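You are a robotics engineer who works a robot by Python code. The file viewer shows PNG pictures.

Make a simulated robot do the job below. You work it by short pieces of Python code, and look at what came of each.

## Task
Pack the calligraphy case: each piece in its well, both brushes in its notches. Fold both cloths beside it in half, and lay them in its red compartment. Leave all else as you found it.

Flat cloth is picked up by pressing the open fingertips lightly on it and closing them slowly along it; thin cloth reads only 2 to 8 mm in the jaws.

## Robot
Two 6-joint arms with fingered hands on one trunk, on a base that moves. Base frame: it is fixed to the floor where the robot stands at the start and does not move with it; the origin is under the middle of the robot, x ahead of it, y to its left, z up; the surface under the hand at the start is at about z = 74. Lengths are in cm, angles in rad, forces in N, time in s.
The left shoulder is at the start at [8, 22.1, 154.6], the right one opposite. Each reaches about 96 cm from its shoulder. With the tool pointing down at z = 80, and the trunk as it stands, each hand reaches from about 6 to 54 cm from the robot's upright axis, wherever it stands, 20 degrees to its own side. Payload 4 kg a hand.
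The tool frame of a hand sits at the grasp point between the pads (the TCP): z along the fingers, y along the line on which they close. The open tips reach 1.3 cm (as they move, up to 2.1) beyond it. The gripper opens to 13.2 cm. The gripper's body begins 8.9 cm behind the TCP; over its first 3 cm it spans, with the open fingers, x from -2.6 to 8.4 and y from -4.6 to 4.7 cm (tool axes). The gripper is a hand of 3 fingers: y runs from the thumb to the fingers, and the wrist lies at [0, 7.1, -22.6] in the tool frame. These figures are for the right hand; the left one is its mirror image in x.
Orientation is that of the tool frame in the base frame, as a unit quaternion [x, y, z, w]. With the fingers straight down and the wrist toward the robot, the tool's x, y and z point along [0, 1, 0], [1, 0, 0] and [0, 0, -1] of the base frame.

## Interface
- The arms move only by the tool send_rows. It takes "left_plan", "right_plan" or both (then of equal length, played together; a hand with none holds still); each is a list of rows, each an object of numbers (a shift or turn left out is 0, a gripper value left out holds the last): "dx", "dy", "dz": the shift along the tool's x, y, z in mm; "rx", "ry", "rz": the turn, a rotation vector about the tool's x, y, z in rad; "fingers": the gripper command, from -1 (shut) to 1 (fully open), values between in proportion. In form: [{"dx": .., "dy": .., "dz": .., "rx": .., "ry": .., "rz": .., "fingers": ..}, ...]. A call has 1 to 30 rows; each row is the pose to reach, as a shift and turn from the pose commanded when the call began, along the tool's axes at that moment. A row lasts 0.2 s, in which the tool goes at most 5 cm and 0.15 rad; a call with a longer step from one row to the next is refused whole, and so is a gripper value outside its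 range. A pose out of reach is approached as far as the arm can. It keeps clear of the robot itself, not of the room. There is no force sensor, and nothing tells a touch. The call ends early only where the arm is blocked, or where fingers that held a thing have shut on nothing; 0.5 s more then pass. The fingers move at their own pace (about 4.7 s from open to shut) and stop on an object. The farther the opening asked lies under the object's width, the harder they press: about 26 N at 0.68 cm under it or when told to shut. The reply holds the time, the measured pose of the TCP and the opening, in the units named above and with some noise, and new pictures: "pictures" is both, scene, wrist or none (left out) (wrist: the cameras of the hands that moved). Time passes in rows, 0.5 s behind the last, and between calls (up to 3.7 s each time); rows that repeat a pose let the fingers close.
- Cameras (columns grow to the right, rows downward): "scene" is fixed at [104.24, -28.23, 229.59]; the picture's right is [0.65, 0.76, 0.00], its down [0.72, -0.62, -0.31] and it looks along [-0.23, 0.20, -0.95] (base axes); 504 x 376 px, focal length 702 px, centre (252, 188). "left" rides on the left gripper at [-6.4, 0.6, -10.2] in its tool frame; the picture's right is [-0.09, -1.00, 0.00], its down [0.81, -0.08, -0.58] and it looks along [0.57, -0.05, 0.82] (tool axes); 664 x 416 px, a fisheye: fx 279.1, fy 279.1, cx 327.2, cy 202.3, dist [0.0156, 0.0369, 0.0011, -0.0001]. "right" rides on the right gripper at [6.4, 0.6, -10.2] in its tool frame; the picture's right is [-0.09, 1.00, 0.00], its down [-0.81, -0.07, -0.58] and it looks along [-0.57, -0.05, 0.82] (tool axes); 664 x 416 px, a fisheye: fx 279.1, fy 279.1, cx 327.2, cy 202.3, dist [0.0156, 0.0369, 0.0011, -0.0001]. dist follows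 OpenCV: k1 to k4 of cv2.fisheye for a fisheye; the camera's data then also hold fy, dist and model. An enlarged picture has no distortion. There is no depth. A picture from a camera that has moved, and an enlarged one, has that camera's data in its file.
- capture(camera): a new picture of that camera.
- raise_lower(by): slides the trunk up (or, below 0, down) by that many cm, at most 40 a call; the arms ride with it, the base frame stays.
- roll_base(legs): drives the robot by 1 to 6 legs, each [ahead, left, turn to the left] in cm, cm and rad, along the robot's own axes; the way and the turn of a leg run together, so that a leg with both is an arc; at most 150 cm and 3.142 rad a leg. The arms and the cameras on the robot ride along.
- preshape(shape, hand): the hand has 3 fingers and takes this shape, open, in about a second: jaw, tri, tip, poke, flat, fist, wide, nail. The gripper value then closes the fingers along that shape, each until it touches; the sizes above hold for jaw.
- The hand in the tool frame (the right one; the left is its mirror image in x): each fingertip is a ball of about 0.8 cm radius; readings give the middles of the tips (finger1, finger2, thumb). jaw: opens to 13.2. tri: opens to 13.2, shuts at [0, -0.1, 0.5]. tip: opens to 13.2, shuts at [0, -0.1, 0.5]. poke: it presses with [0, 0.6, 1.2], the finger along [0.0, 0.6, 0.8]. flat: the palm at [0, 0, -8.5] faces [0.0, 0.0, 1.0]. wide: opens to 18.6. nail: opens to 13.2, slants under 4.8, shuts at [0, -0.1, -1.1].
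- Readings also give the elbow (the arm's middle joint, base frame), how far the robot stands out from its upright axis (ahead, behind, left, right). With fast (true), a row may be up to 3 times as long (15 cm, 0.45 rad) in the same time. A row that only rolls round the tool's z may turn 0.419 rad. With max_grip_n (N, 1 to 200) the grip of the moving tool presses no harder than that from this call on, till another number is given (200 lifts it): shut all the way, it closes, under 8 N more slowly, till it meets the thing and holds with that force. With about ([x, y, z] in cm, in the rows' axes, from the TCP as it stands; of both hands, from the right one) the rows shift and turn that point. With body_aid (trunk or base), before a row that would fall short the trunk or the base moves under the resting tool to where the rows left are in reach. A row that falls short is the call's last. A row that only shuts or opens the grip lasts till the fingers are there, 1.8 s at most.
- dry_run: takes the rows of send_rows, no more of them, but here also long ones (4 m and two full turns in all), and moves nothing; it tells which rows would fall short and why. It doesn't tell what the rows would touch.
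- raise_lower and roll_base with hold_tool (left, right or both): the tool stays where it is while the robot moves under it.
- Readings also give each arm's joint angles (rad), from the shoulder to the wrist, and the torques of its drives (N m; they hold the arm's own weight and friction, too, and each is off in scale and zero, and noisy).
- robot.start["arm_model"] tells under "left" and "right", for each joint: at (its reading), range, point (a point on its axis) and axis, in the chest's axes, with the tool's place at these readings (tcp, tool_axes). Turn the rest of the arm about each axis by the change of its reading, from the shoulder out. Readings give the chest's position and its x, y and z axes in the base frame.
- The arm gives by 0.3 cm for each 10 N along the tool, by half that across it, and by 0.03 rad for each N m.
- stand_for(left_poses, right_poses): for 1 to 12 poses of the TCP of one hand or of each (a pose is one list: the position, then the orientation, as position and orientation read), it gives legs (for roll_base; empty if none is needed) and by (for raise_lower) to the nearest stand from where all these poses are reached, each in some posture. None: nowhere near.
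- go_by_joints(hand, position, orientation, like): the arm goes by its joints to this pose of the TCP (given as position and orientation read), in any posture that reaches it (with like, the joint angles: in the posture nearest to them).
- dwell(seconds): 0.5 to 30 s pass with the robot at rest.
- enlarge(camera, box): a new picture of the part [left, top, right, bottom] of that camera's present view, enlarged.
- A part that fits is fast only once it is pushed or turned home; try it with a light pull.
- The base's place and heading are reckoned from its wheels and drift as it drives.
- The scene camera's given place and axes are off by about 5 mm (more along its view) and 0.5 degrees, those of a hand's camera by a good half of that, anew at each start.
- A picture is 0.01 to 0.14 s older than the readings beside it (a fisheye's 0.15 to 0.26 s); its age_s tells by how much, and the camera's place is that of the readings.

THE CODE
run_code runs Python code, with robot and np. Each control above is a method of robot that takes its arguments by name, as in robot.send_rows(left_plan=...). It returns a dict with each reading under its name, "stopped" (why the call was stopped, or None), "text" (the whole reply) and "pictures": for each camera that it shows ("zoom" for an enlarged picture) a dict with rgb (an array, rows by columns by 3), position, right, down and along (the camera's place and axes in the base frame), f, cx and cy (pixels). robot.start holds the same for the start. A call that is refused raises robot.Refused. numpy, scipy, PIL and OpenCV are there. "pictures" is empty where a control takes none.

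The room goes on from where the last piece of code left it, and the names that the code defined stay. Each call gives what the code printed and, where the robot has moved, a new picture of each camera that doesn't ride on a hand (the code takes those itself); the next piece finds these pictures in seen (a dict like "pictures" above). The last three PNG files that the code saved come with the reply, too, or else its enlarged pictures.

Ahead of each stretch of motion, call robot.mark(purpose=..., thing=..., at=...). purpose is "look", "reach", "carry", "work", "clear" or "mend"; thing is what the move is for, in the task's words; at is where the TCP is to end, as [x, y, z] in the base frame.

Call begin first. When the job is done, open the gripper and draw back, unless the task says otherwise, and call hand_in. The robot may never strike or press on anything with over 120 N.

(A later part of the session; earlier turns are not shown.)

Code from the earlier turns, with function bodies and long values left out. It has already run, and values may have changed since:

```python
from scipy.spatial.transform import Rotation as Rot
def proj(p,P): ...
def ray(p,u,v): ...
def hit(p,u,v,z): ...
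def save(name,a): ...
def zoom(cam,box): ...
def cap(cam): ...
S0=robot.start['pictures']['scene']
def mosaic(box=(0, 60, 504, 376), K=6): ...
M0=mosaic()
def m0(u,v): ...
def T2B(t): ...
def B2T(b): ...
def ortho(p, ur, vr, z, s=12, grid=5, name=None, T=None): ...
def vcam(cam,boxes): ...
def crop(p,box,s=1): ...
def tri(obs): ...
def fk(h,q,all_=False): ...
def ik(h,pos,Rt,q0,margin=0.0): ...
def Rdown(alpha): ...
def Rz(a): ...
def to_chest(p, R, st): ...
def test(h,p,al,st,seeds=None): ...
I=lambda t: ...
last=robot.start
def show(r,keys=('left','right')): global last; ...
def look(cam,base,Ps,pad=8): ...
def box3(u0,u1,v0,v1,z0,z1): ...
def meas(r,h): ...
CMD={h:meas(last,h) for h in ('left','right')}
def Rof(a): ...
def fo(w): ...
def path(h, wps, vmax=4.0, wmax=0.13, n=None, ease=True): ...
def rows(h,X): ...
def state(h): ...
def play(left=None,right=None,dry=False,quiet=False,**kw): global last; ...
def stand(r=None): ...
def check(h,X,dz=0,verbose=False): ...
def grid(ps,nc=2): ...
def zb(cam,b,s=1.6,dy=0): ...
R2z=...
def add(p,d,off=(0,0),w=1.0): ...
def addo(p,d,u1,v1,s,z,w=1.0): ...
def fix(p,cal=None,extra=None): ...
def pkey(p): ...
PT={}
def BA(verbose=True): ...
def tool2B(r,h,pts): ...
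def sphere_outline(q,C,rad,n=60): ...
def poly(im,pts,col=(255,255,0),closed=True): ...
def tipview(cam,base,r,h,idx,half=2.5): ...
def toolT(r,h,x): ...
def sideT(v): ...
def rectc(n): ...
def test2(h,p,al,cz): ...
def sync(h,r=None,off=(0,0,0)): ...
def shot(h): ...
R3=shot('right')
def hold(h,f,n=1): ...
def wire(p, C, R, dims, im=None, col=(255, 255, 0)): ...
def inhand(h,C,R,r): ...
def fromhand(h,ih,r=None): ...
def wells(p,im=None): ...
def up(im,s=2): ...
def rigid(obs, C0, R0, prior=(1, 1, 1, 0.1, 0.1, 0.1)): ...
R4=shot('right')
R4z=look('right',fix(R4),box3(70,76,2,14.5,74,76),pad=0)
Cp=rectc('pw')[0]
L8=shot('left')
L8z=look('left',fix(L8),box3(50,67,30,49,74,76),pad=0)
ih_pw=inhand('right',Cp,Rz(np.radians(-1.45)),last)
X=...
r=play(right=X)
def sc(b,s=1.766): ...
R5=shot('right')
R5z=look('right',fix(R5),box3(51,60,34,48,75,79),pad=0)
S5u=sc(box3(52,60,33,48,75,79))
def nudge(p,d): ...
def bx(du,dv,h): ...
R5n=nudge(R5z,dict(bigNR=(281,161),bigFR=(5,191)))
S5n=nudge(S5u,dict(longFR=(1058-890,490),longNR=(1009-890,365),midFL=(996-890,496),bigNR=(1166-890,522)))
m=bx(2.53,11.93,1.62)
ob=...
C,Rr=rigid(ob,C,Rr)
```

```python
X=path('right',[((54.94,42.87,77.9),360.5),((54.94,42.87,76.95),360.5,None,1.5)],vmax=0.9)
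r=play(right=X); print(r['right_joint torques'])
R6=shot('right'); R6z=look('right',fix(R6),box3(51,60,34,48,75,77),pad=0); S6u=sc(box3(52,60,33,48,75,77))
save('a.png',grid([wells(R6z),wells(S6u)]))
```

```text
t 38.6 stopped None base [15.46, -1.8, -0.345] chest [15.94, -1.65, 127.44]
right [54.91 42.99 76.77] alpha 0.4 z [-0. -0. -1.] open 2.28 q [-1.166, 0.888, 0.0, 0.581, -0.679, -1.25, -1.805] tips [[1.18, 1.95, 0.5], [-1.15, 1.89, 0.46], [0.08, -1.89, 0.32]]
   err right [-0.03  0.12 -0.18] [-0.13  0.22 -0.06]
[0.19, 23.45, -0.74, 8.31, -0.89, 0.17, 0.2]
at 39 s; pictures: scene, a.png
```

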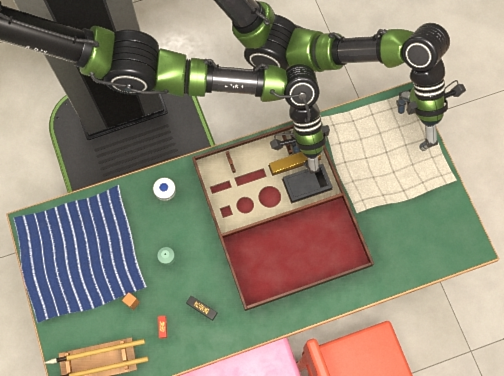

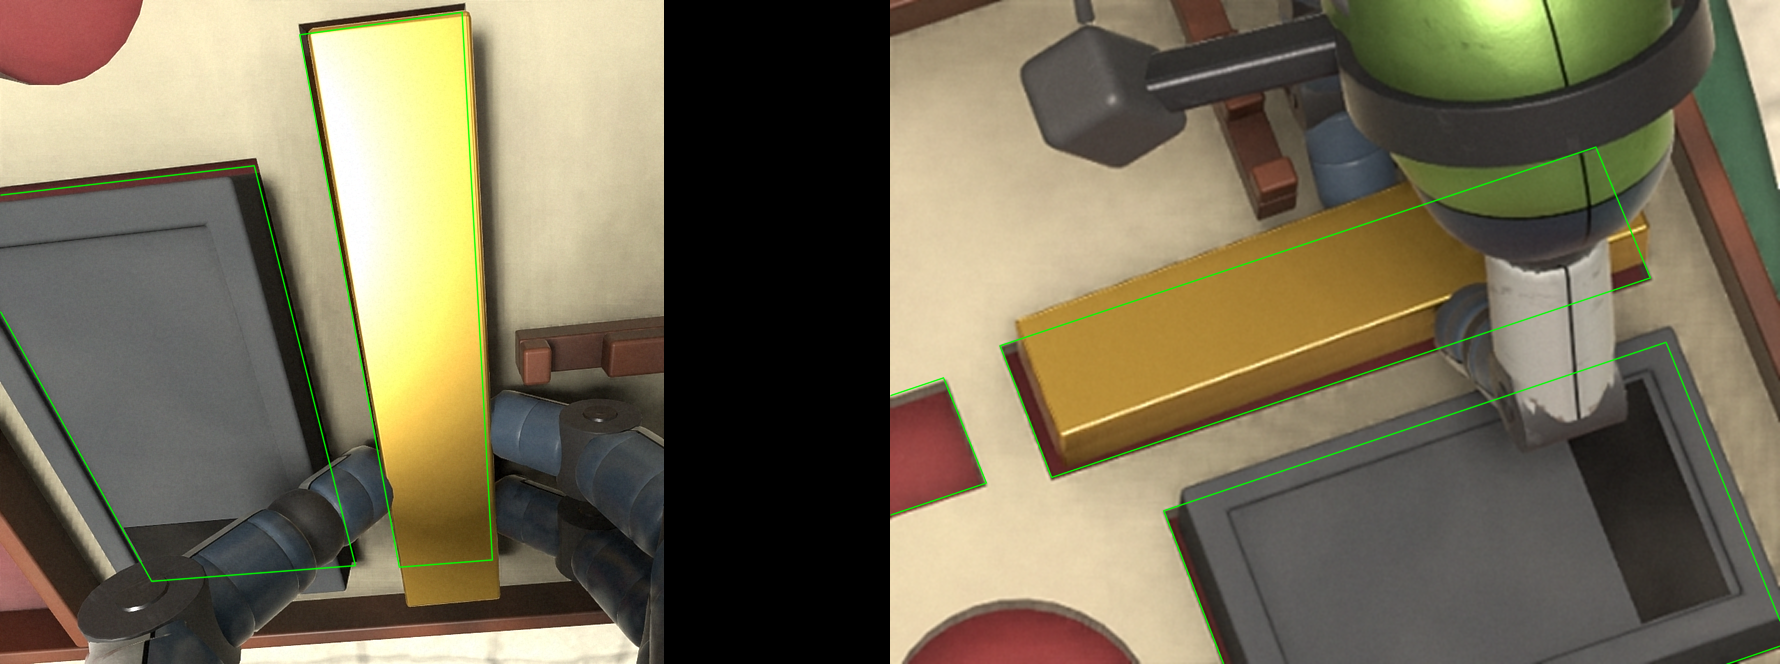

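```python
x=state('right'); x[0]+=0.07; x[1]-=0.14; x[2]=76.88; x2=x.copy(); x2[6]=fo(2.95)
r=play(right=[x,x,x2,x2]); print(r['right_joint torques'])
R6=shot('right'); R6z=look('right',fix(R6),box3(51,60,34,48,75,77),pad=0); S6u=sc(box3(52,60,33,48,75,77))
save('a.png',grid([wells(R6z),wells(S6u)]))
```

```text
t 40.4 stopped None base [15.46, -1.8, -0.345] chest [15.88, -1.64, 127.44]
right [55.02 42.85 76.71] alpha 0.4 z [-0. -0. -1.] open 2.79 q [-1.164, 0.881, 0.0, 0.592, -0.679, -1.25, -1.81] tips [[1.11, 2.17, 0.65], [-1.15, 2.19, 0.52], [-0.06, -1.98, 0.31]]
   err right [ 0.01  0.12 -0.17] [-0.09  0.06 -0.06]
[1.84, 20.78, -0.7, 6.4, -1.11, 0.16, 0.18]
at 41 s; pictures: scene, a.png
```

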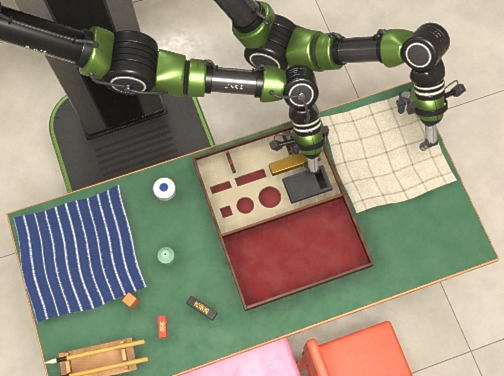

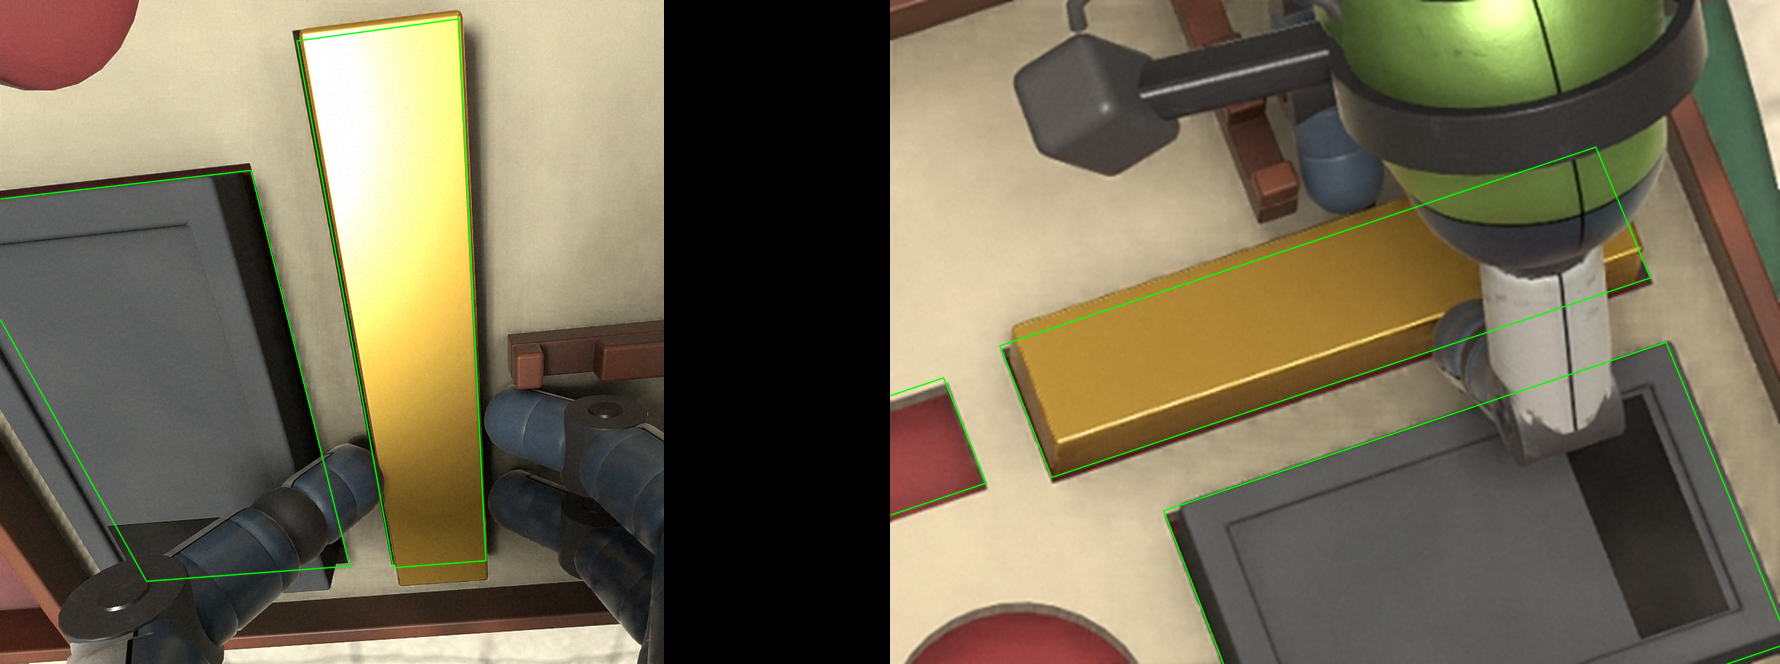

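```python
Ci=rectc('ink')[0]; print(rectc('ink'))
robot.mark(purpose='clear',thing='paperweight',at=list(T2B([54.9,42.7,80])))
X1=path('right',[((54.8,42.75,79.2),None,None,2.2),((58,37,82),356,fo(3.3)),((77.5,13,81.5),314,fo(3.4)),((Ci[0],Ci[1],78.8),308.6,fo(3.4)),((Ci[0],Ci[1],75.78),308.6,fo(3.4),2.2)])
check('right',X1)
robot.mark(purpose='reach',thing='ink stick',at=list(T2B([Ci[0],Ci[1],75.7])))
r=play(right=X1); print(r['right_joint torques'])
R7=shot('right'); R7z=look('right',fix(R7),box3(76,85,5,14,74,75.5),pad=0)
r=play(right=hold('right',fo(0.9),2),max_grip_n=13); print(r['right_joint torques'])
R8=shot('right'); R8z=look('right',fix(R8),box3(76,85,5,14,74,75.5),pad=0)
Ri=Rz(np.radians(-51.4))
S8=sc(box3(52,66,18,48,75,76),2.6)
save('a.png',grid([wire(R7z,Ci,Ri,(1.88,6.91,1.42)),wire(R8z,Ci,Ri,(1.88,6.91,1.42))])); save('b.png',wells(S8))
```

```text
(array([80.44,  9.56, 75.3 ]), np.float64(6.916199327348555), np.float64(1.8839688320252608), np.float64(38.22169987801474), np.float64(38.814485828402326))
right n 16 worst 0.0 min [-1.16  0.61  0.    0.63 -0.69 -1.65 -2.01] max [-0.53  0.87  0.    1.23 -0.64 -1.27 -1.67]
t 44.3 stopped None base [15.46, -1.8, -0.345] chest [15.98, -1.8, 127.44]
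right [80.44  9.6  75.64] alpha -51.4 z [ 0. -0. -1.] open 3.3 q [-0.536, 0.703, 0.0, 0.894, -0.696, -1.517, -1.669] tips [[1.19, 2.43, 0.58], [-1.25, 2.5, 0.49], [0.09, -2.67, 0.43]]
   err right [ 0.01  0.03 -0.14] [-0.04 -0.16 -0.04]
[-0.93, 18.77, -0.75, 6.42, -0.58, 0.2, 0.26]
t 45.6 stopped None base [15.46, -1.8, -0.345] chest [15.98, -1.8, 127.44]
right [80.43  9.62 75.63] alpha -51.3 z [ 0. -0. -1.] open 1.84 q [-0.536, 0.703, 0.0, 0.894, -0.696, -1.517, -1.669] tips [[1.25, 1.59, 0.5], [-1.21, 1.58, 0.49], [0.0, -1.62, 0.32]]
   err right [-0.    0.06 -0.15] [-0.04 -0.16  0.07]
[-0.43, 19.31, -0.78, 6.86, -0.55, 0.09, 0.19]
at 46 s; pictures: scene, a.png, b.png
```

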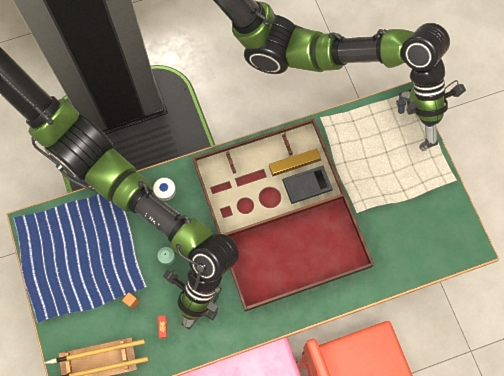

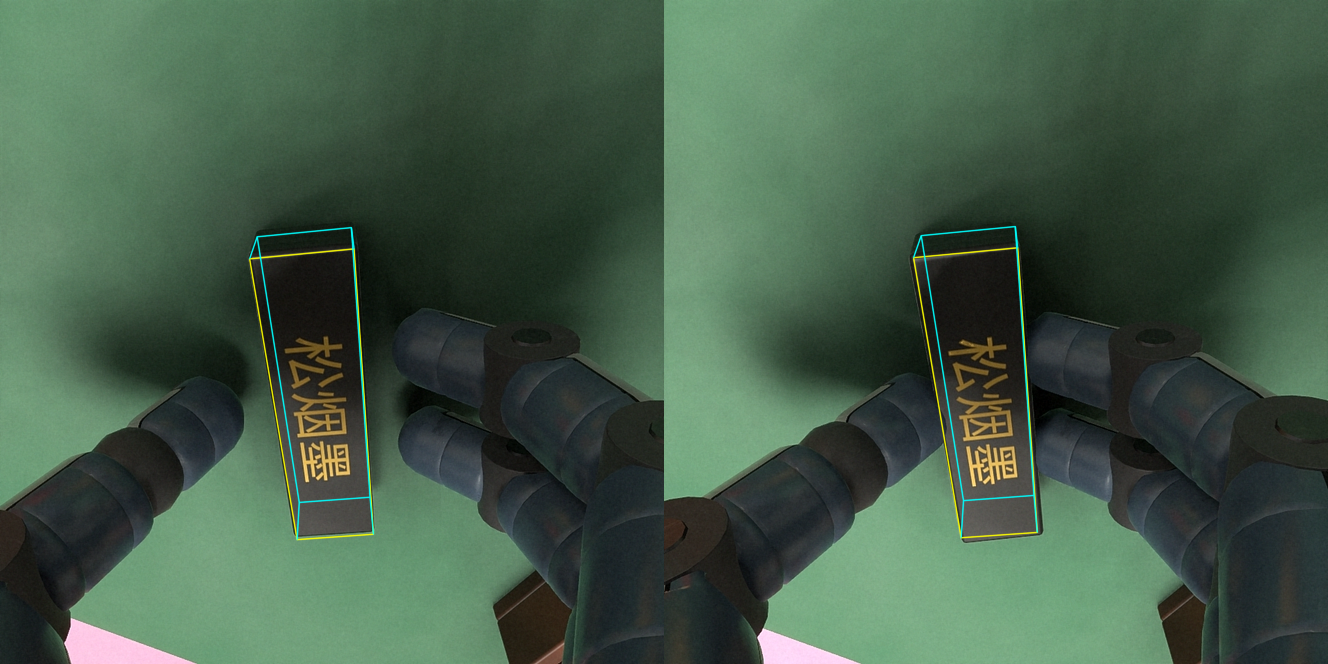

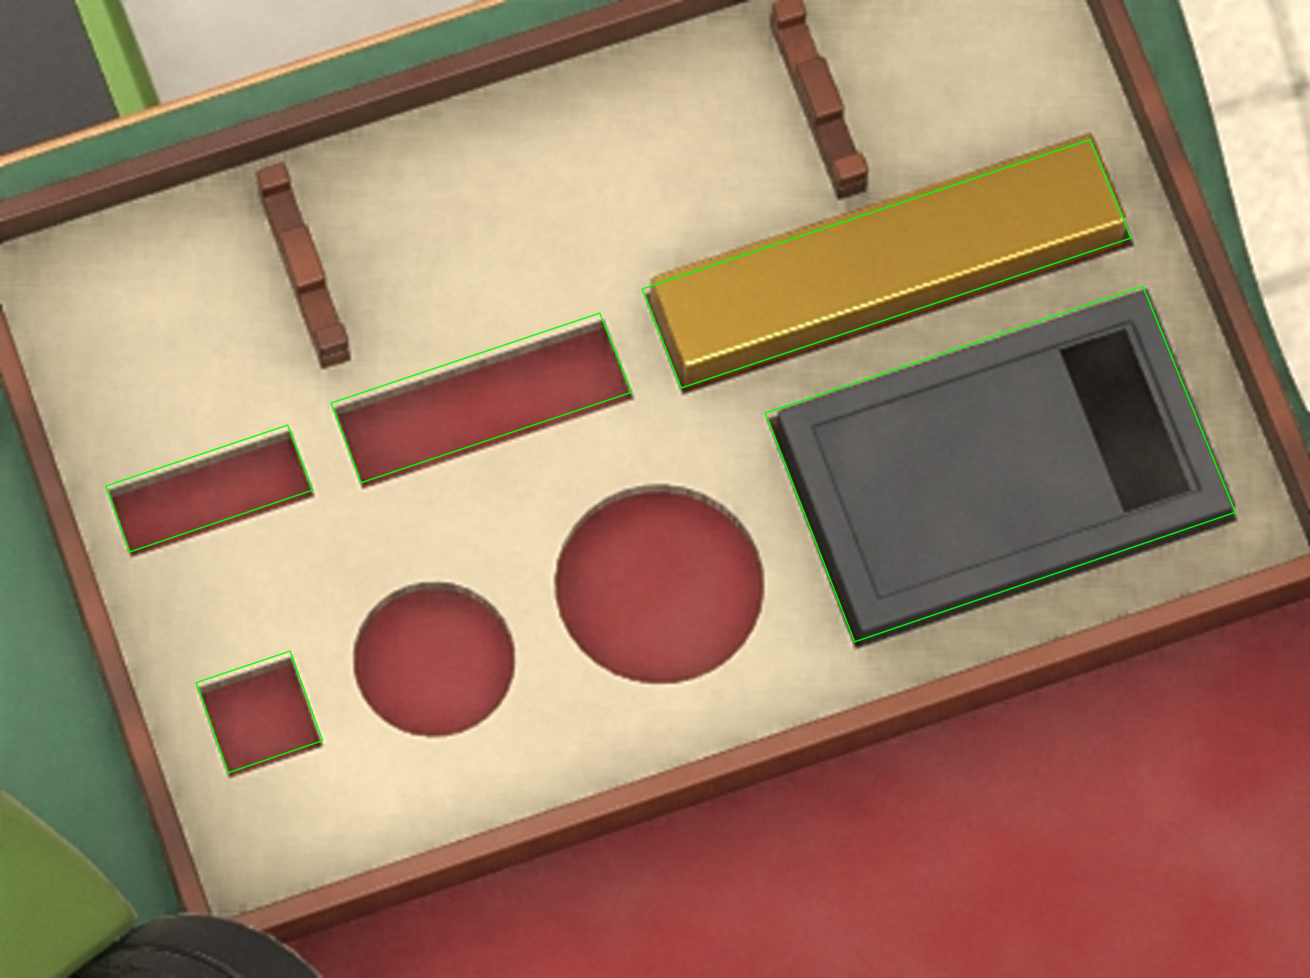

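```python
PT0={k:v.copy() for k,v in PT.items()}
for k in PT:
    if k[:-2] in ('big','long','mid','sm','sq','w'): PT[k]=PT[k]+[0.09,0,0]
m=bx(1.91,6.94,1.42)
C,Rr=rigid([(R8z,m[k],px) for k,px in dict(FR=(247,259),NR=(354,247),NL=(379,534),FL=(298,543)).items()],Ci+[0,0,.1],Ri,prior=(.1,.1,.1,.02,.02,.02))
ih=inhand('right',C,Rr,last); print(ih[0])
def tcp_for(ih,target,al): return np.r_[target[:2]-(Rof(al)@ih[0])[:2]]
W=rectc('mid')[0]; t=tcp_for(ih,W,360.4); print(W,t)
robot.mark(purpose='carry',thing='ink stick',at=list(T2B([*t,76.7])))
X=path('right',[((80.1,9.9,79.0),309.5,None,1.8),((76.5,13,80.8),318),((57.5,28,80.3),357),((t[0],t[1]-0.06,77.6),360.5,None,1.8)])
check('right',X); r=play(right=X)
def view(h,b,bs=None):
    p=shot(h); z=look(h,fix(p),b,pad=0); s=sc(bs or b); return z,s
Hz,Sz=view('right',box3(51.5,59,25,34.5,75,77.5))
C,Rr=fromhand('right',ih); print(C)
save('a.png',grid([wire(Hz,C,Rr,(1.91,6.94,1.42),wells(Hz)),wire(Sz,C,Rr,(1.91,6.94,1.42),wells(Sz))]))
```

```text
C [80.4   9.59 75.44] rot deg [ -0.32  -0.97 -50.63] res [-0.   0.  -0.  -0.1 -1.6  1.   1.5 -0.9]
[ 0.05 -0.01  0.19]
[55.21 29.62 74.92] [55.21 29.67]
right n 13 worst 0.0 min [-1.06  0.43  0.    0.89 -0.69 -1.62 -2.14] max [-0.53  0.71  0.    1.45 -0.61 -1.48 -1.68]
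t 48.7 stopped None base [15.46, -1.8, -0.345] chest [15.89, -1.72, 127.44]
right [55.23 29.64 77.38] alpha 0.4 z [ 0.  0. -1.] open 1.84 q [-1.07, 0.428, 0.0, 1.405, -0.614, -1.477, -2.103] tips [[1.25, 1.59, 0.5], [-1.21, 1.58, 0.49], [0.0, -1.62, 0.32]]
   err right [ 0.02  0.03 -0.22] [ 0.03 -0.16 -0.06]
[55.23 29.59 77.19]
at 49 s; pictures: scene, a.png
```

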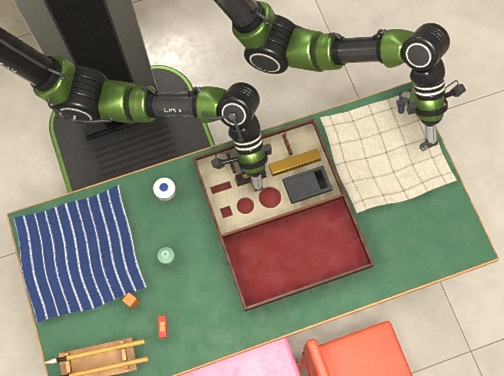

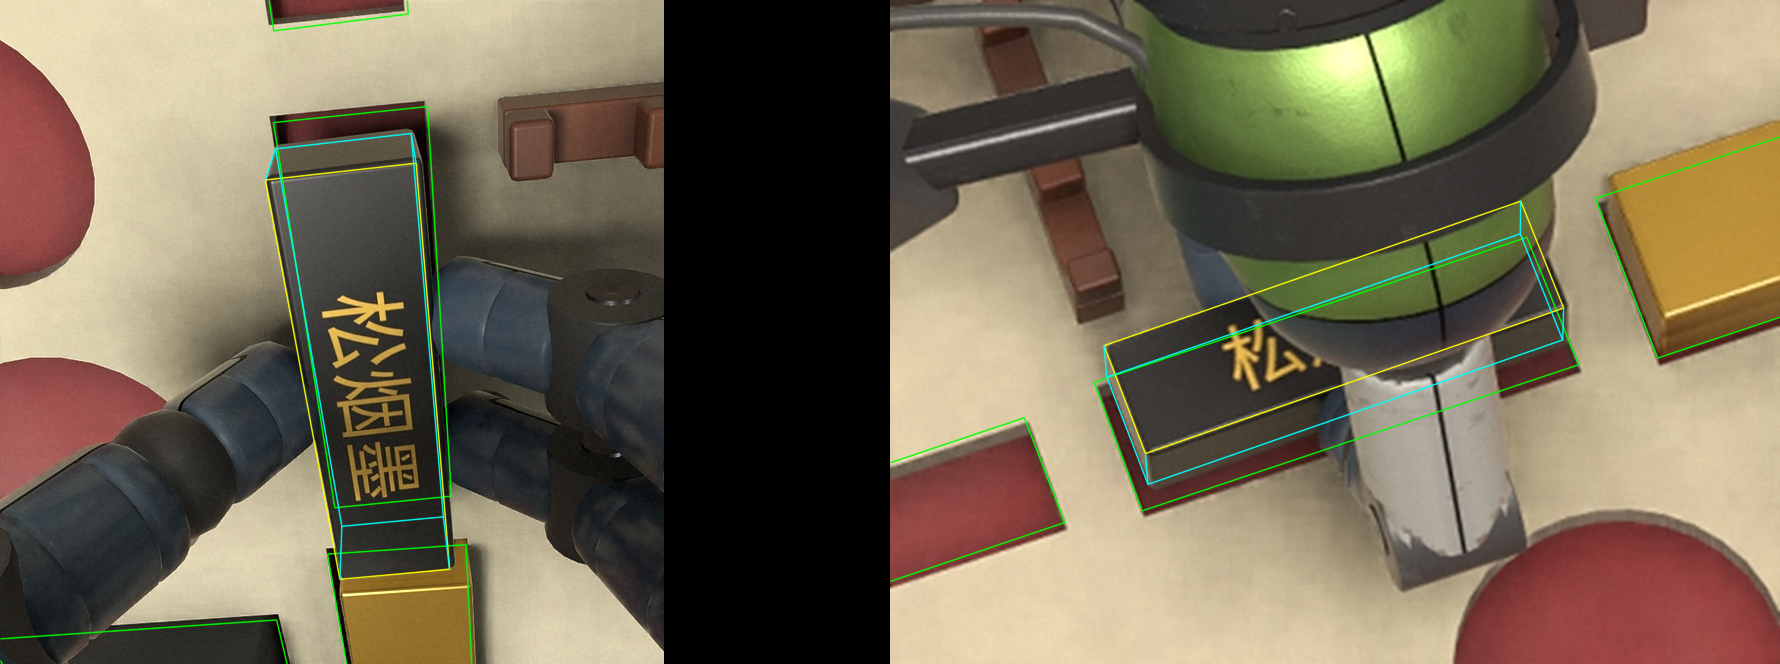

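```python
p0=CMD['right'][0]
X=path('right',[((p0[0]+0.02,p0[1]-0.02,76.86),360.0)],vmax=0.4,ease=False)
x=X[-1].copy(); x[6]=fo(2.6)
r=play(right=X+[X[-1],x,x]); print(r['right_joint torques'])
Hz,Sz=view('right',box3(51.5,59,25,34.5,75,77.5))
save('a.png',grid([wells(Hz),wells(Sz)]))
```

```text
t 50.6 stopped None base [15.46, -1.8, -0.345] chest [15.89, -1.72, 127.44]
right [55.21 29.59 76.65] alpha 0.0 z [ 0.  0. -1.] open 2.72 q [-1.07, 0.426, 0.0, 1.386, -0.616, -1.466, -2.086] tips [[1.15, 2.04, 0.47], [-1.2, 2.12, 0.46], [0.03, -2.09, 0.31]]
   err right [-0.02  0.   -0.21] [ 0.03 -0.16  0.03]
[-0.11, 14.95, -0.69, 6.6, -0.44, 0.3, 0.23]
at 51 s; pictures: scene, a.png
```

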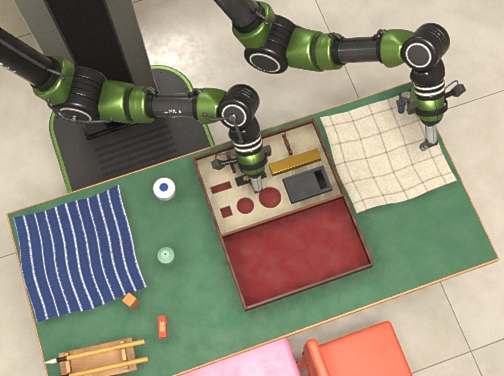

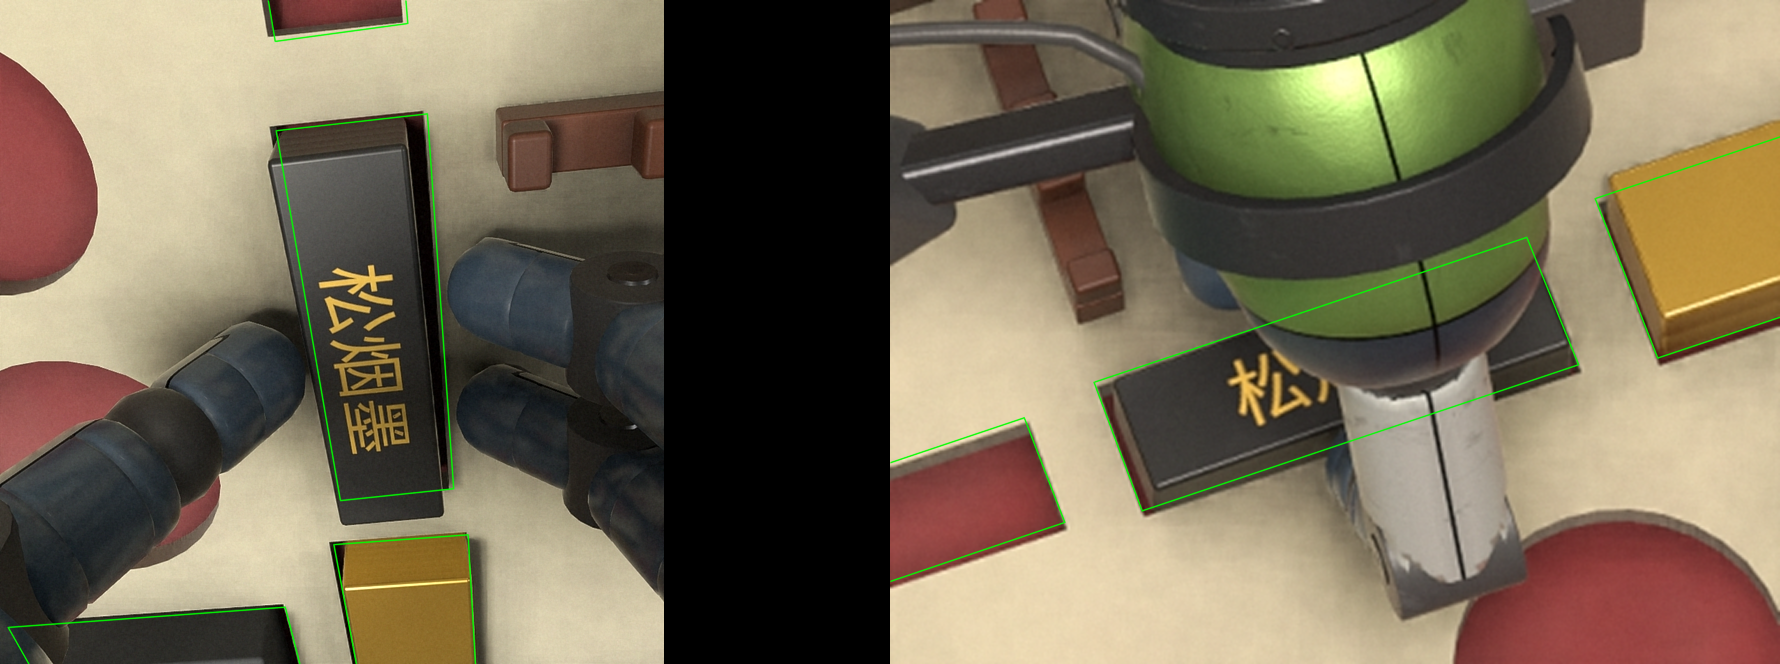

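```python
for k in PT:
    if k[:-2] in ('big','long','mid','sm','sq','w'): PT[k]=PT[k]+[0.04,0,0]
Cr=rectc('red')[0]; print(rectc('red'))
p0=CMD['right'][0]
robot.mark(purpose='reach',thing='red ink stick',at=list(T2B([Cr[0],Cr[1],75.55])))
X1=path('right',[((p0[0],p0[1],79.2),None,None,2.0),((58,26.5,81.2),349,fo(2.8)),((78.5,4,80),269,fo(2.9)),((Cr[0],Cr[1],77.8),256.2,fo(2.9)),((Cr[0],Cr[1],75.68),256.2,fo(2.9),2.4)])
check('right',X1)
r=play(right=X1); print(r['right_joint torques'])
R7=shot('right'); R7z=look('right',fix(R7),box3(78,85,-3,3.5,74,75.5),pad=0)
Ri=Rz(np.radians(-103.9))
save('a.png',grid([wire(R7z,Cr,Ri,(1.55,4.52,1.17))],1))
```

```text
(array([81.56,  0.21, 75.05]), np.float64(4.514290487986295), np.float64(1.5842573586297868), np.float64(-13.59403952770416), np.float64(-14.224501442950938))
right n 19 worst 0.0 min [-1.06  0.43  0.    0.58 -0.73 -1.99 -2.12] max [-0.36  0.87  0.    1.47 -0.57 -1.48 -0.99]
t 54.9 stopped None base [15.46, -1.8, -0.345] chest [15.99, -1.83, 127.44]
right [81.62  0.26 75.53] alpha -103.6 z [-0. -0. -1.] open 3.09 q [-0.368, 0.846, 0.0, 0.625, -0.574, -1.88, -0.997] tips [[1.19, 2.36, 0.54], [-1.24, 2.24, 0.57], [0.0, -2.4, 0.34]]
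   err right [ 0.06  0.05 -0.15] [-0.12  0.11  0.17]
[-0.4, 20.8, -0.63, 6.08, -0.33, -0.14, 0.27]
at 55 s; pictures: scene, a.png
```

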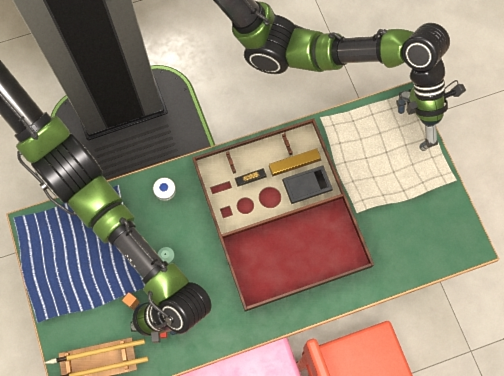

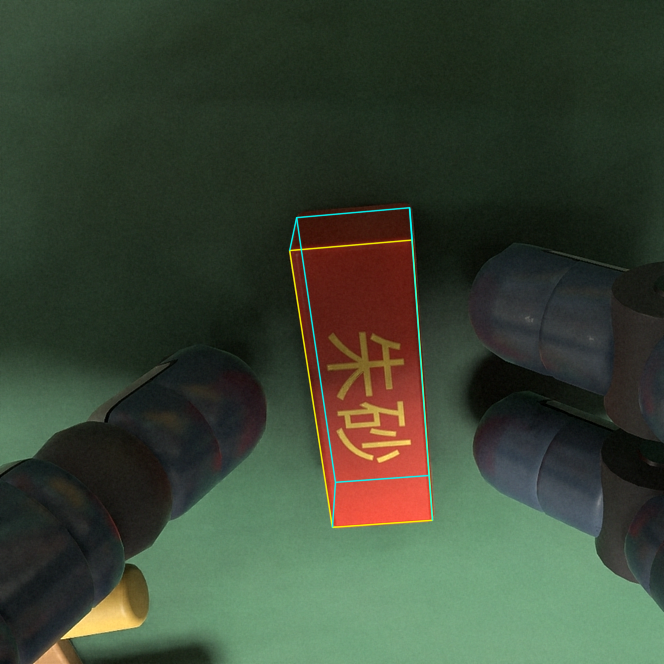

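```python
x=state('right'); x[2]-=0.13; x[6]=fo(0.6)
r=play(right=[x,x,x],max_grip_n=10); print(r['right_joint torques'])
R8=shot('right'); R8z=look('right',fix(R8),box3(78,85,-3,3.5,74,75.5),pad=0)
save('a.png',grid([wire(R8z,Cr,Ri,(1.55,4.52,1.17))],1))
```

```text
t 55.9 stopped None base [15.46, -1.8, -0.345] chest [15.99, -1.83, 127.43]
right [81.62  0.22 75.42] alpha -103.6 z [-0. -0. -1.] open 1.56 q [-0.368, 0.846, 0.0, 0.621, -0.574, -1.876, -0.997] tips [[1.17, 1.46, 0.45], [-1.19, 1.36, 0.52], [-0.06, -1.5, 0.27]]
   err right [ 0.06  0.01 -0.13] [-0.12  0.11  0.17]
[-0.15, 20.24, -0.72, 6.48, -0.43, -0.27, 0.16]
at 56 s; pictures: scene, a.png
```

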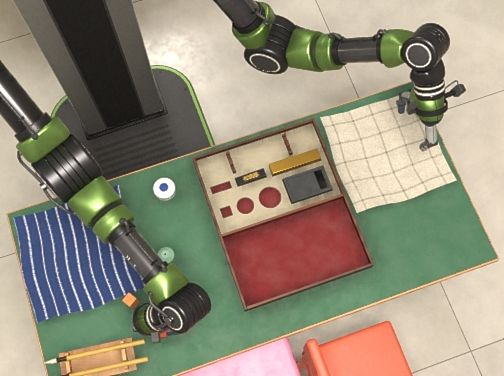

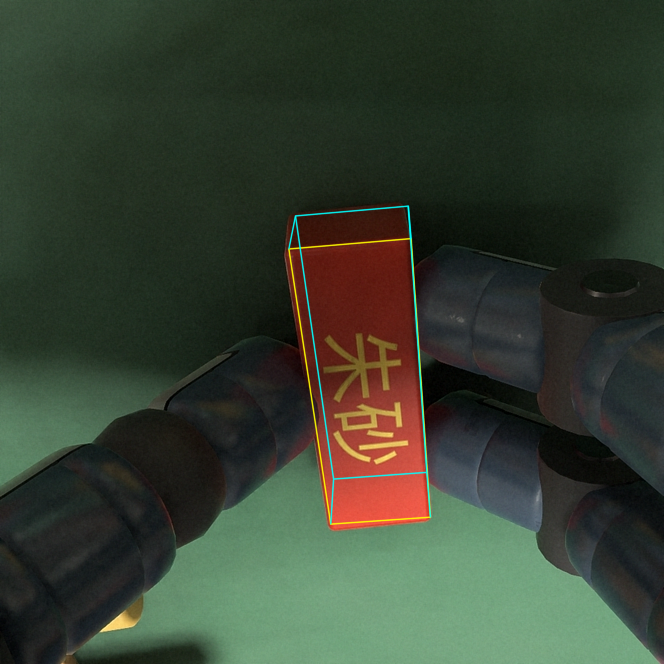

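```python
m=bx(1.56,4.52,1.17)
C,Rr=rigid([(R8z,m[k],px) for k,px in dict(FR=(285,251),NR=(410,239),NL=(430,521),FL=(331,531)).items()],Cr+[0,0,.1],Ri,prior=(.1,.1,.1,.02,.02,.02))
ih=inhand('right',C,Rr,last); print(ih[0])
W=rectc('sm')[0]; t=tcp_for(ih,W,360.4); print(W,t)
robot.mark(purpose='carry',thing='red ink stick',at=list(T2B([*t,76.55])))
X=path('right',[((81.4,0.5,78.0),257.5,None,1.8),((78,4.5,80.3),271),((58,20.5,80.3),353),((t[0],t[1]-0.06,77.5),360.4,None,1.8)])
check('right',X); r=play(right=X)
Hz,Sz=view('right',box3(52,58.5,18.5,26,75,77.5))
C,Rr=fromhand('right',ih); print(C,np.degrees(Rot.from_matrix(Rr).as_rotvec()))
save('a.png',grid([wire(Hz,C,Rr,(1.56,4.52,1.17),wells(Hz)),wire(Sz,C,Rr,(1.56,4.52,1.17),wells(Sz))]))
```

```text
C [81.54  0.21 75.18] rot deg [  -0.44   -1.35 -103.54] res [ 0.4  0.2 -0.5  0.1  1.2  0.5 -1.1 -0.9]
[ 0.07 -0.03  0.24]
[55.3  22.31 74.93] [55.27 22.38]
right n 19 worst 0.0 min [-0.99  0.26  0.    0.63 -0.73 -1.99 -2.21] max [-0.37  0.85  0.    1.68 -0.57 -1.51 -1.01]
t 60.2 stopped None base [15.46, -1.8, -0.345] chest [15.87, -1.75, 127.44]
right [55.28 22.33 77.32] alpha 0.3 z [ 0.  0. -1.] open 1.56 q [-0.997, 0.257, 0.0, 1.655, -0.581, -1.504, -2.204] tips [[1.17, 1.46, 0.45], [-1.19, 1.36, 0.52], [-0.06, -1.5, 0.27]]
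   err right [ 0.01  0.01 -0.18] [ 0.09 -0.06 -0.06]
[55.31 22.26 77.08] [ 0.85 -0.94  0.43]
at 60 s; pictures: scene, a.png
```

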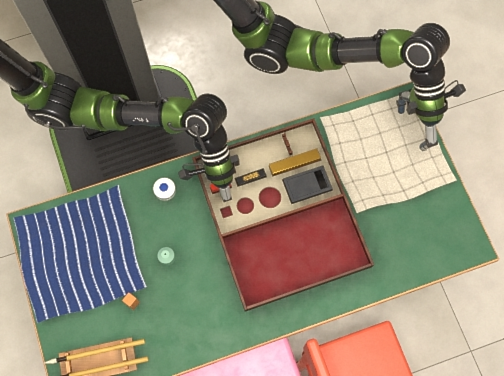

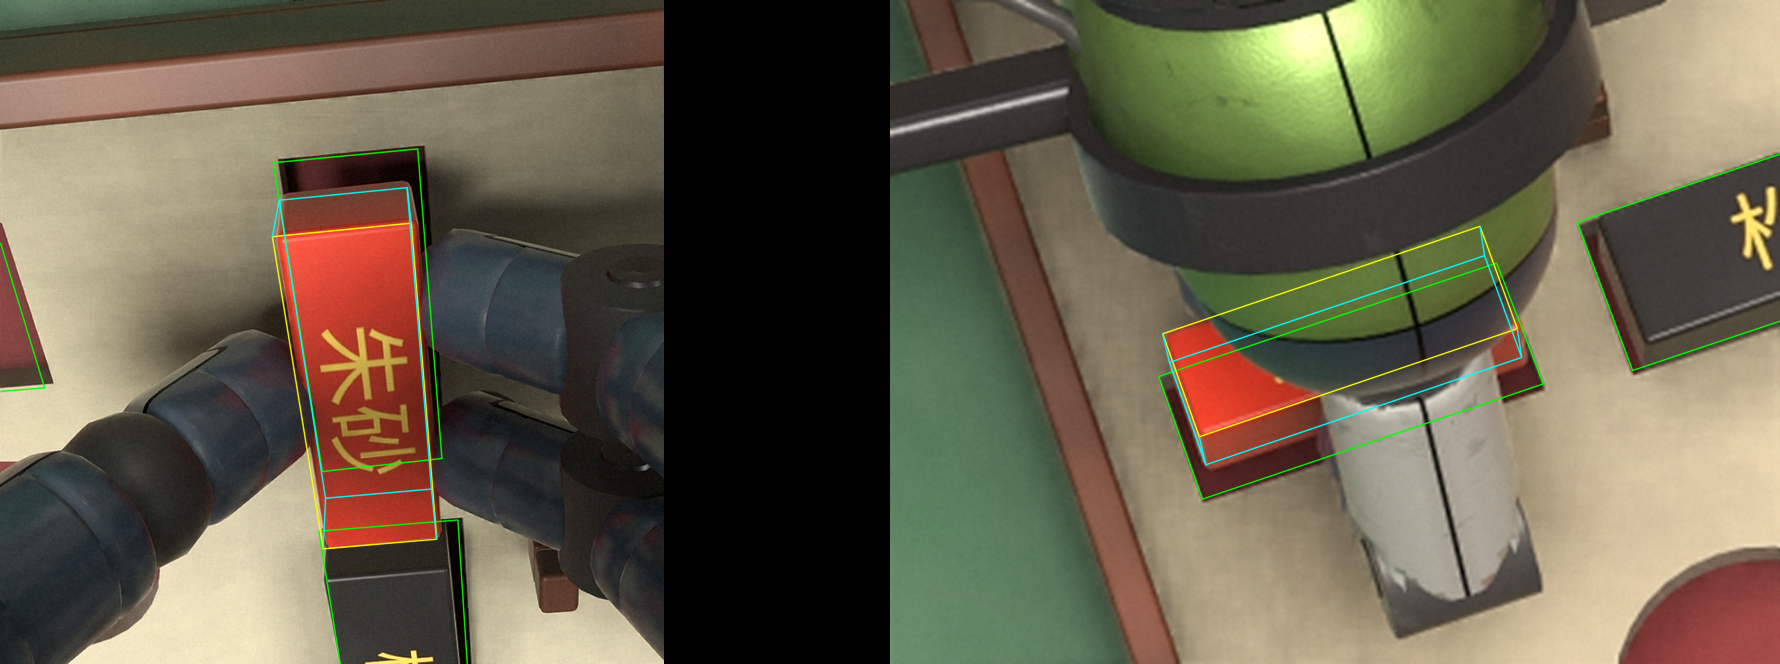

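```python
p0=CMD['right'][0]
X=path('right',[((p0[0]-0.02,p0[1]+0.03,76.66),360.4)],vmax=0.45,ease=False)
x=X[-1].copy(); x[6]=fo(2.3)
r=play(right=X+[X[-1],x,x]); print(r['right_joint torques'])
Hz,Sz=view('right',box3(52,58.5,18.5,26,75,77.5))
save('a.png',grid([wells(Hz),wells(Sz)]))
ims=[]
for p in (M0,R2z[3],R3): ims.append(ortho(fix(p),(47,56),(5.5,14.5),76.2,s=48,grid=1))
for p in (M0,R2z[1],R3): ims.append(ortho(fix(p),(62.5,71.5),(1,10),77.05,s=48,grid=1))
save('b.png',grid(ims,3))
```

```text
t 62.2 stopped None base [15.46, -1.8, -0.345] chest [15.86, -1.75, 127.44]
right [55.24 22.38 76.6 ] alpha 0.3 z [-0.  0. -1.] open 2.28 q [-0.998, 0.253, 0.0, 1.637, -0.583, -1.489, -2.192] tips [[1.15, 1.77, 0.51], [-1.18, 1.72, 0.42], [-0.03, -1.87, 0.32]]
   err right [-0.01  0.03 -0.06] [ 0.16  0.03 -0.06]
[-0.42, 11.41, -0.47, 6.22, -0.27, 0.3, 0.18]
at 63 s; pictures: scene, a.png, b.png
```

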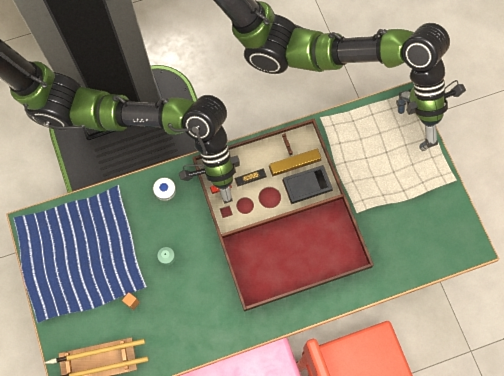

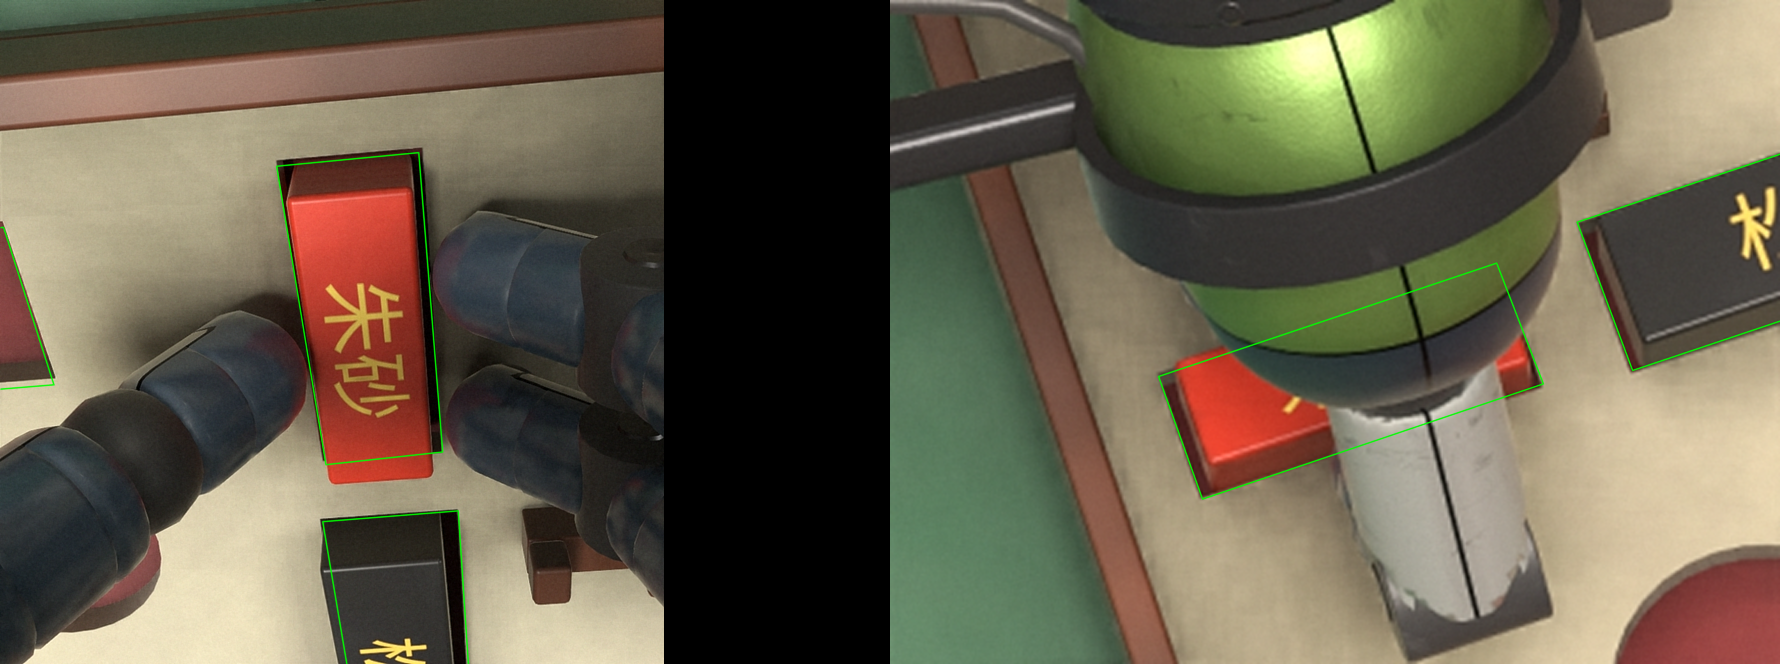

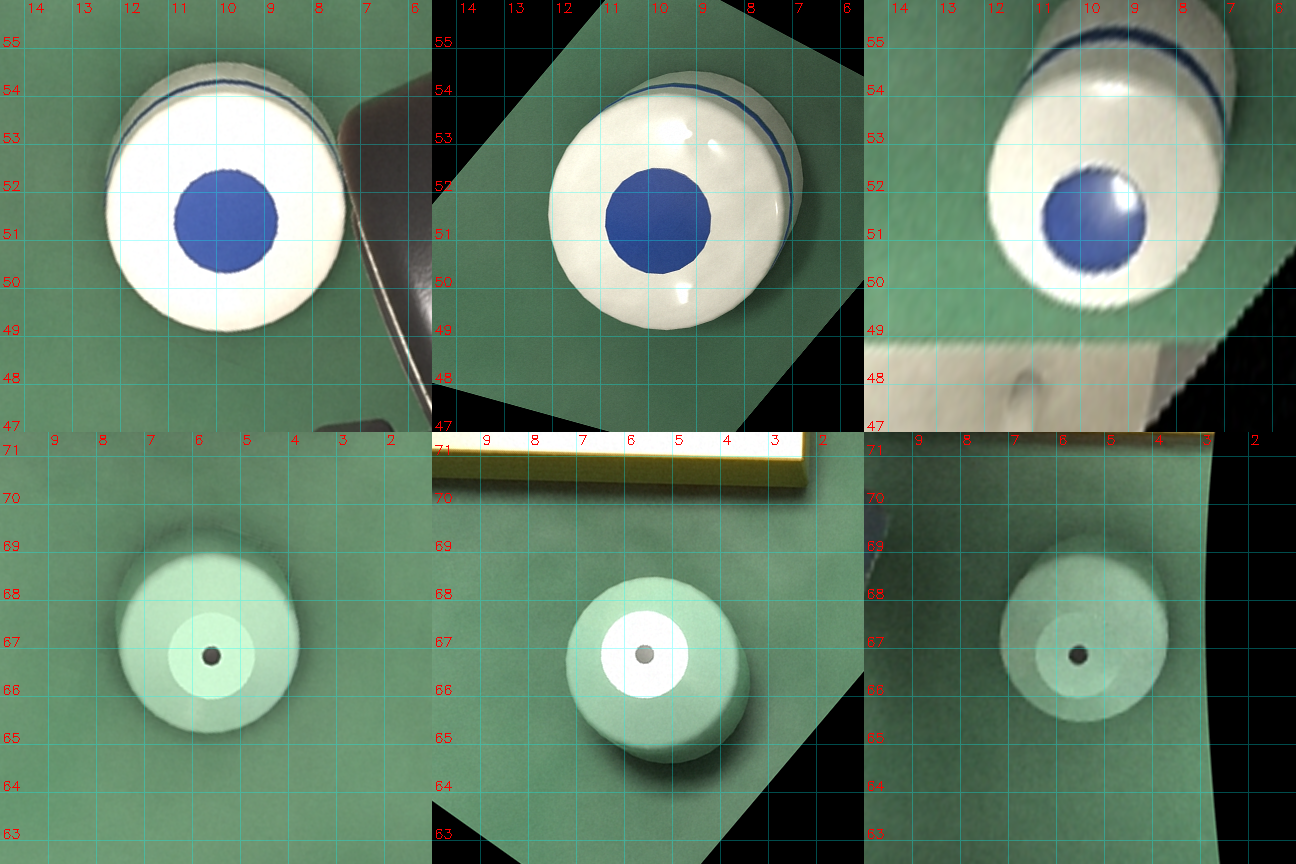

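```python
p0=CMD['right'][0]
robot.mark(purpose='reach',thing='seal paste box',at=list(T2B([51.5,9.8,75.9])))
X1=path('right',[((p0[0],p0[1],79.0),None,fo(3.5),2.0),((54,18,80.6),None,fo(6.6),1.5),((51.52,9.8,79.5),360.4,fo(6.6),1.6),((51.52,9.8,76.08),360.4,fo(6.6),2.8)])
check('right',X1)
r=play(right=X1); print(r['right_joint torques'])
def circ(p,C,rad,im=None,col=(255,255,0)):
    im=p['rgb'].copy() if im is None else im; t=np.linspace(0,2*np.pi,60)
    poly(im,proj(fix(p),T2B(np.array(C)+rad*np.stack([np.cos(t),np.sin(t),0*t],-1))),col); return im
R7=shot('right'); R7z=look('right',fix(R7),box3(47,56,6,13.5,74,76.2),pad=0)
r=play(right=hold('right',fo(3.8),2),max_grip_n=14); print(r['right_joint torques'])
R8=shot('right'); R8z=look('right',fix(R8),box3(47,56,6,13.5,74,76.2),pad=0)
save('a.png',grid([circ(z,(51.4,9.8,73.9),2.48,circ(z,(51.4,9.8,76.2),1.09),(0,255,255)) for z in (R7z,R8z)]))
```

```text
right n 11 worst 0.0 min [-0.99 -0.07  0.    1.64 -0.58 -1.6  -2.35] max [-0.89  0.27  0.    2.07 -0.53 -1.48 -2.21]
t 65.2 stopped None base [15.46, -1.8, -0.345] chest [15.83, -1.8, 127.44]
right [51.49  9.8  75.91] alpha 0.3 z [-0. -0. -1.] open 6.53 q [-0.902, -0.073, 0.0, 2.012, -0.541, -1.485, -2.295] tips [[1.28, 3.97, 0.46], [-1.18, 4.13, 0.54], [0.05, -4.19, 0.41]]
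   err right [-0.03  0.   -0.17] [-0.03  0.16 -0.06]
[-0.41, 5.53, -0.74, 6.6, -0.4, 0.51, 0.22]
t 66.5 stopped None base [15.46, -1.8, -0.345] chest [15.84, -1.8, 127.44]
right [51.5   9.81 75.91] alpha 0.3 z [-0. -0. -1.] open 4.42 q [-0.902, -0.073, 0.0, 2.012, -0.541, -1.484, -2.295] tips [[1.21, 2.98, 0.54], [-1.21, 2.87, 0.57], [0.02, -2.87, 0.29]]
   err right [-0.02  0.01 -0.17] [-0.03  0.16 -0.06]
[-0.3, 6.07, -0.84, 7.1, -0.4, 0.38, 0.21]
at 67 s; pictures: scene, a.png
```

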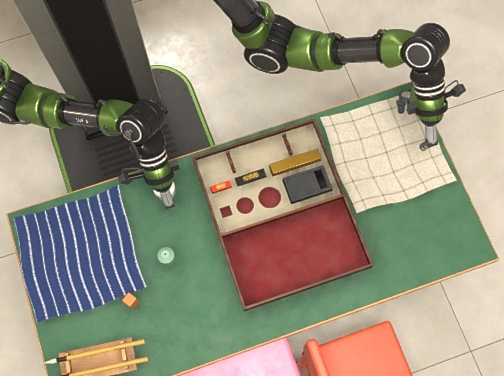

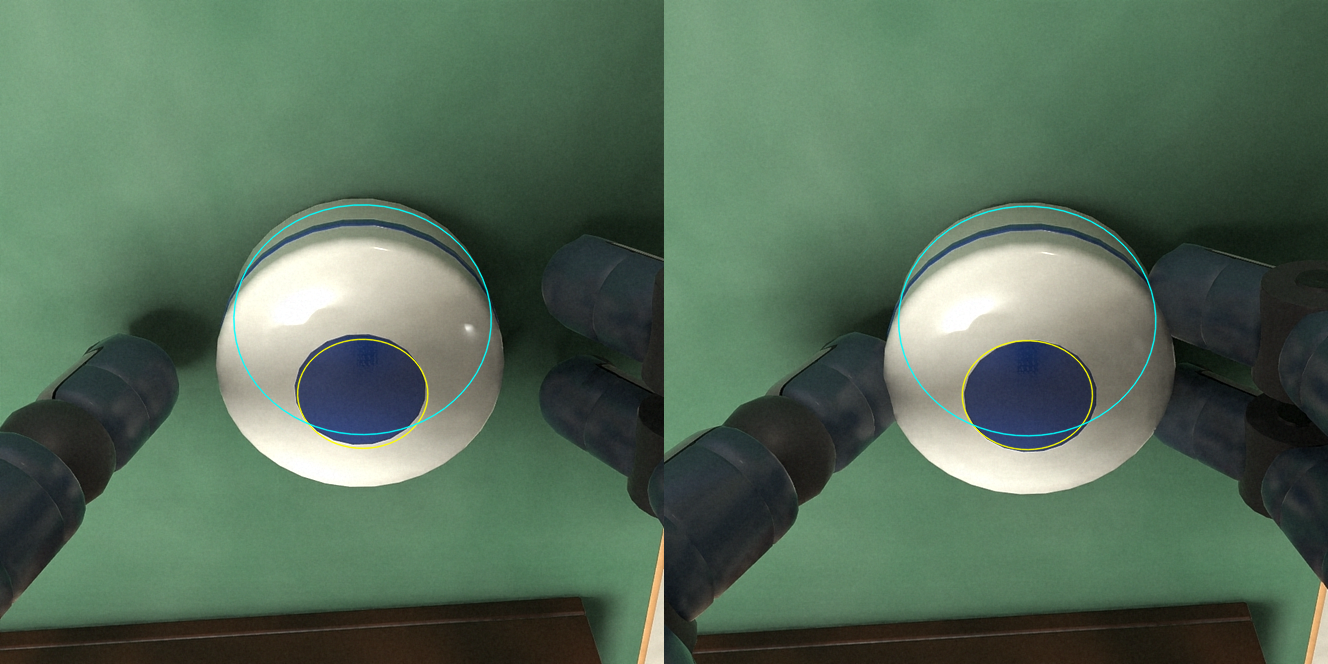

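```python
ih=inhand('right',np.array([51.37,9.76,76.25]),np.eye(3),last)
WP=np.array([61.26,32.29,74.96]); WD=np.array([61.3,26.26,74.96])
t=tcp_for(ih,WP,360.4); print(t)
robot.mark(purpose='carry',thing='seal paste box',at=list(T2B([*t,76.7])))
X=path('right',[((51.6,10.2,79.3),None,None,1.8),((53.5,15,81),None),((60.2,29.8,80.8),None),((t[0],t[1]-0.03,77.9),360.4,None,1.8)])
check('right',X); r=play(right=X)
Hz,Sz=view('right',box3(57,65.5,28,36.5,75,78))
C,Rr=fromhand('right',ih); print(C)
save('a.png',grid([circ(z,WP,2.635,circ(z,C-[0,0,2.3],2.48,circ(z,C,1.09,wells(z)),(0,255,255)),(0,255,0)) for z in (Hz,Sz)]))
```

```text
[61.4  32.34]
right n 11 worst 0.0 min [-0.99 -0.06  0.    1.13 -0.59 -1.61 -2.35] max [-0.89  0.6   0.    2.05 -0.53 -1.36 -2.11]
t 69.2 stopped None base [15.46, -1.8, -0.345] chest [15.94, -1.7, 127.44]
right [61.43 32.39 77.7 ] alpha 0.3 z [-0. -0. -1.] open 4.39 q [-0.997, 0.595, 0.0, 1.143, -0.593, -1.363, -2.108] tips [[1.21, 2.98, 0.54], [-1.21, 2.87, 0.57], [0.02, -2.87, 0.29]]
   err right [ 0.03  0.08 -0.2 ] [-0.09  0.06 -0.06]
[61.29 32.34 78.04]
at 69 s; pictures: scene, a.png
```

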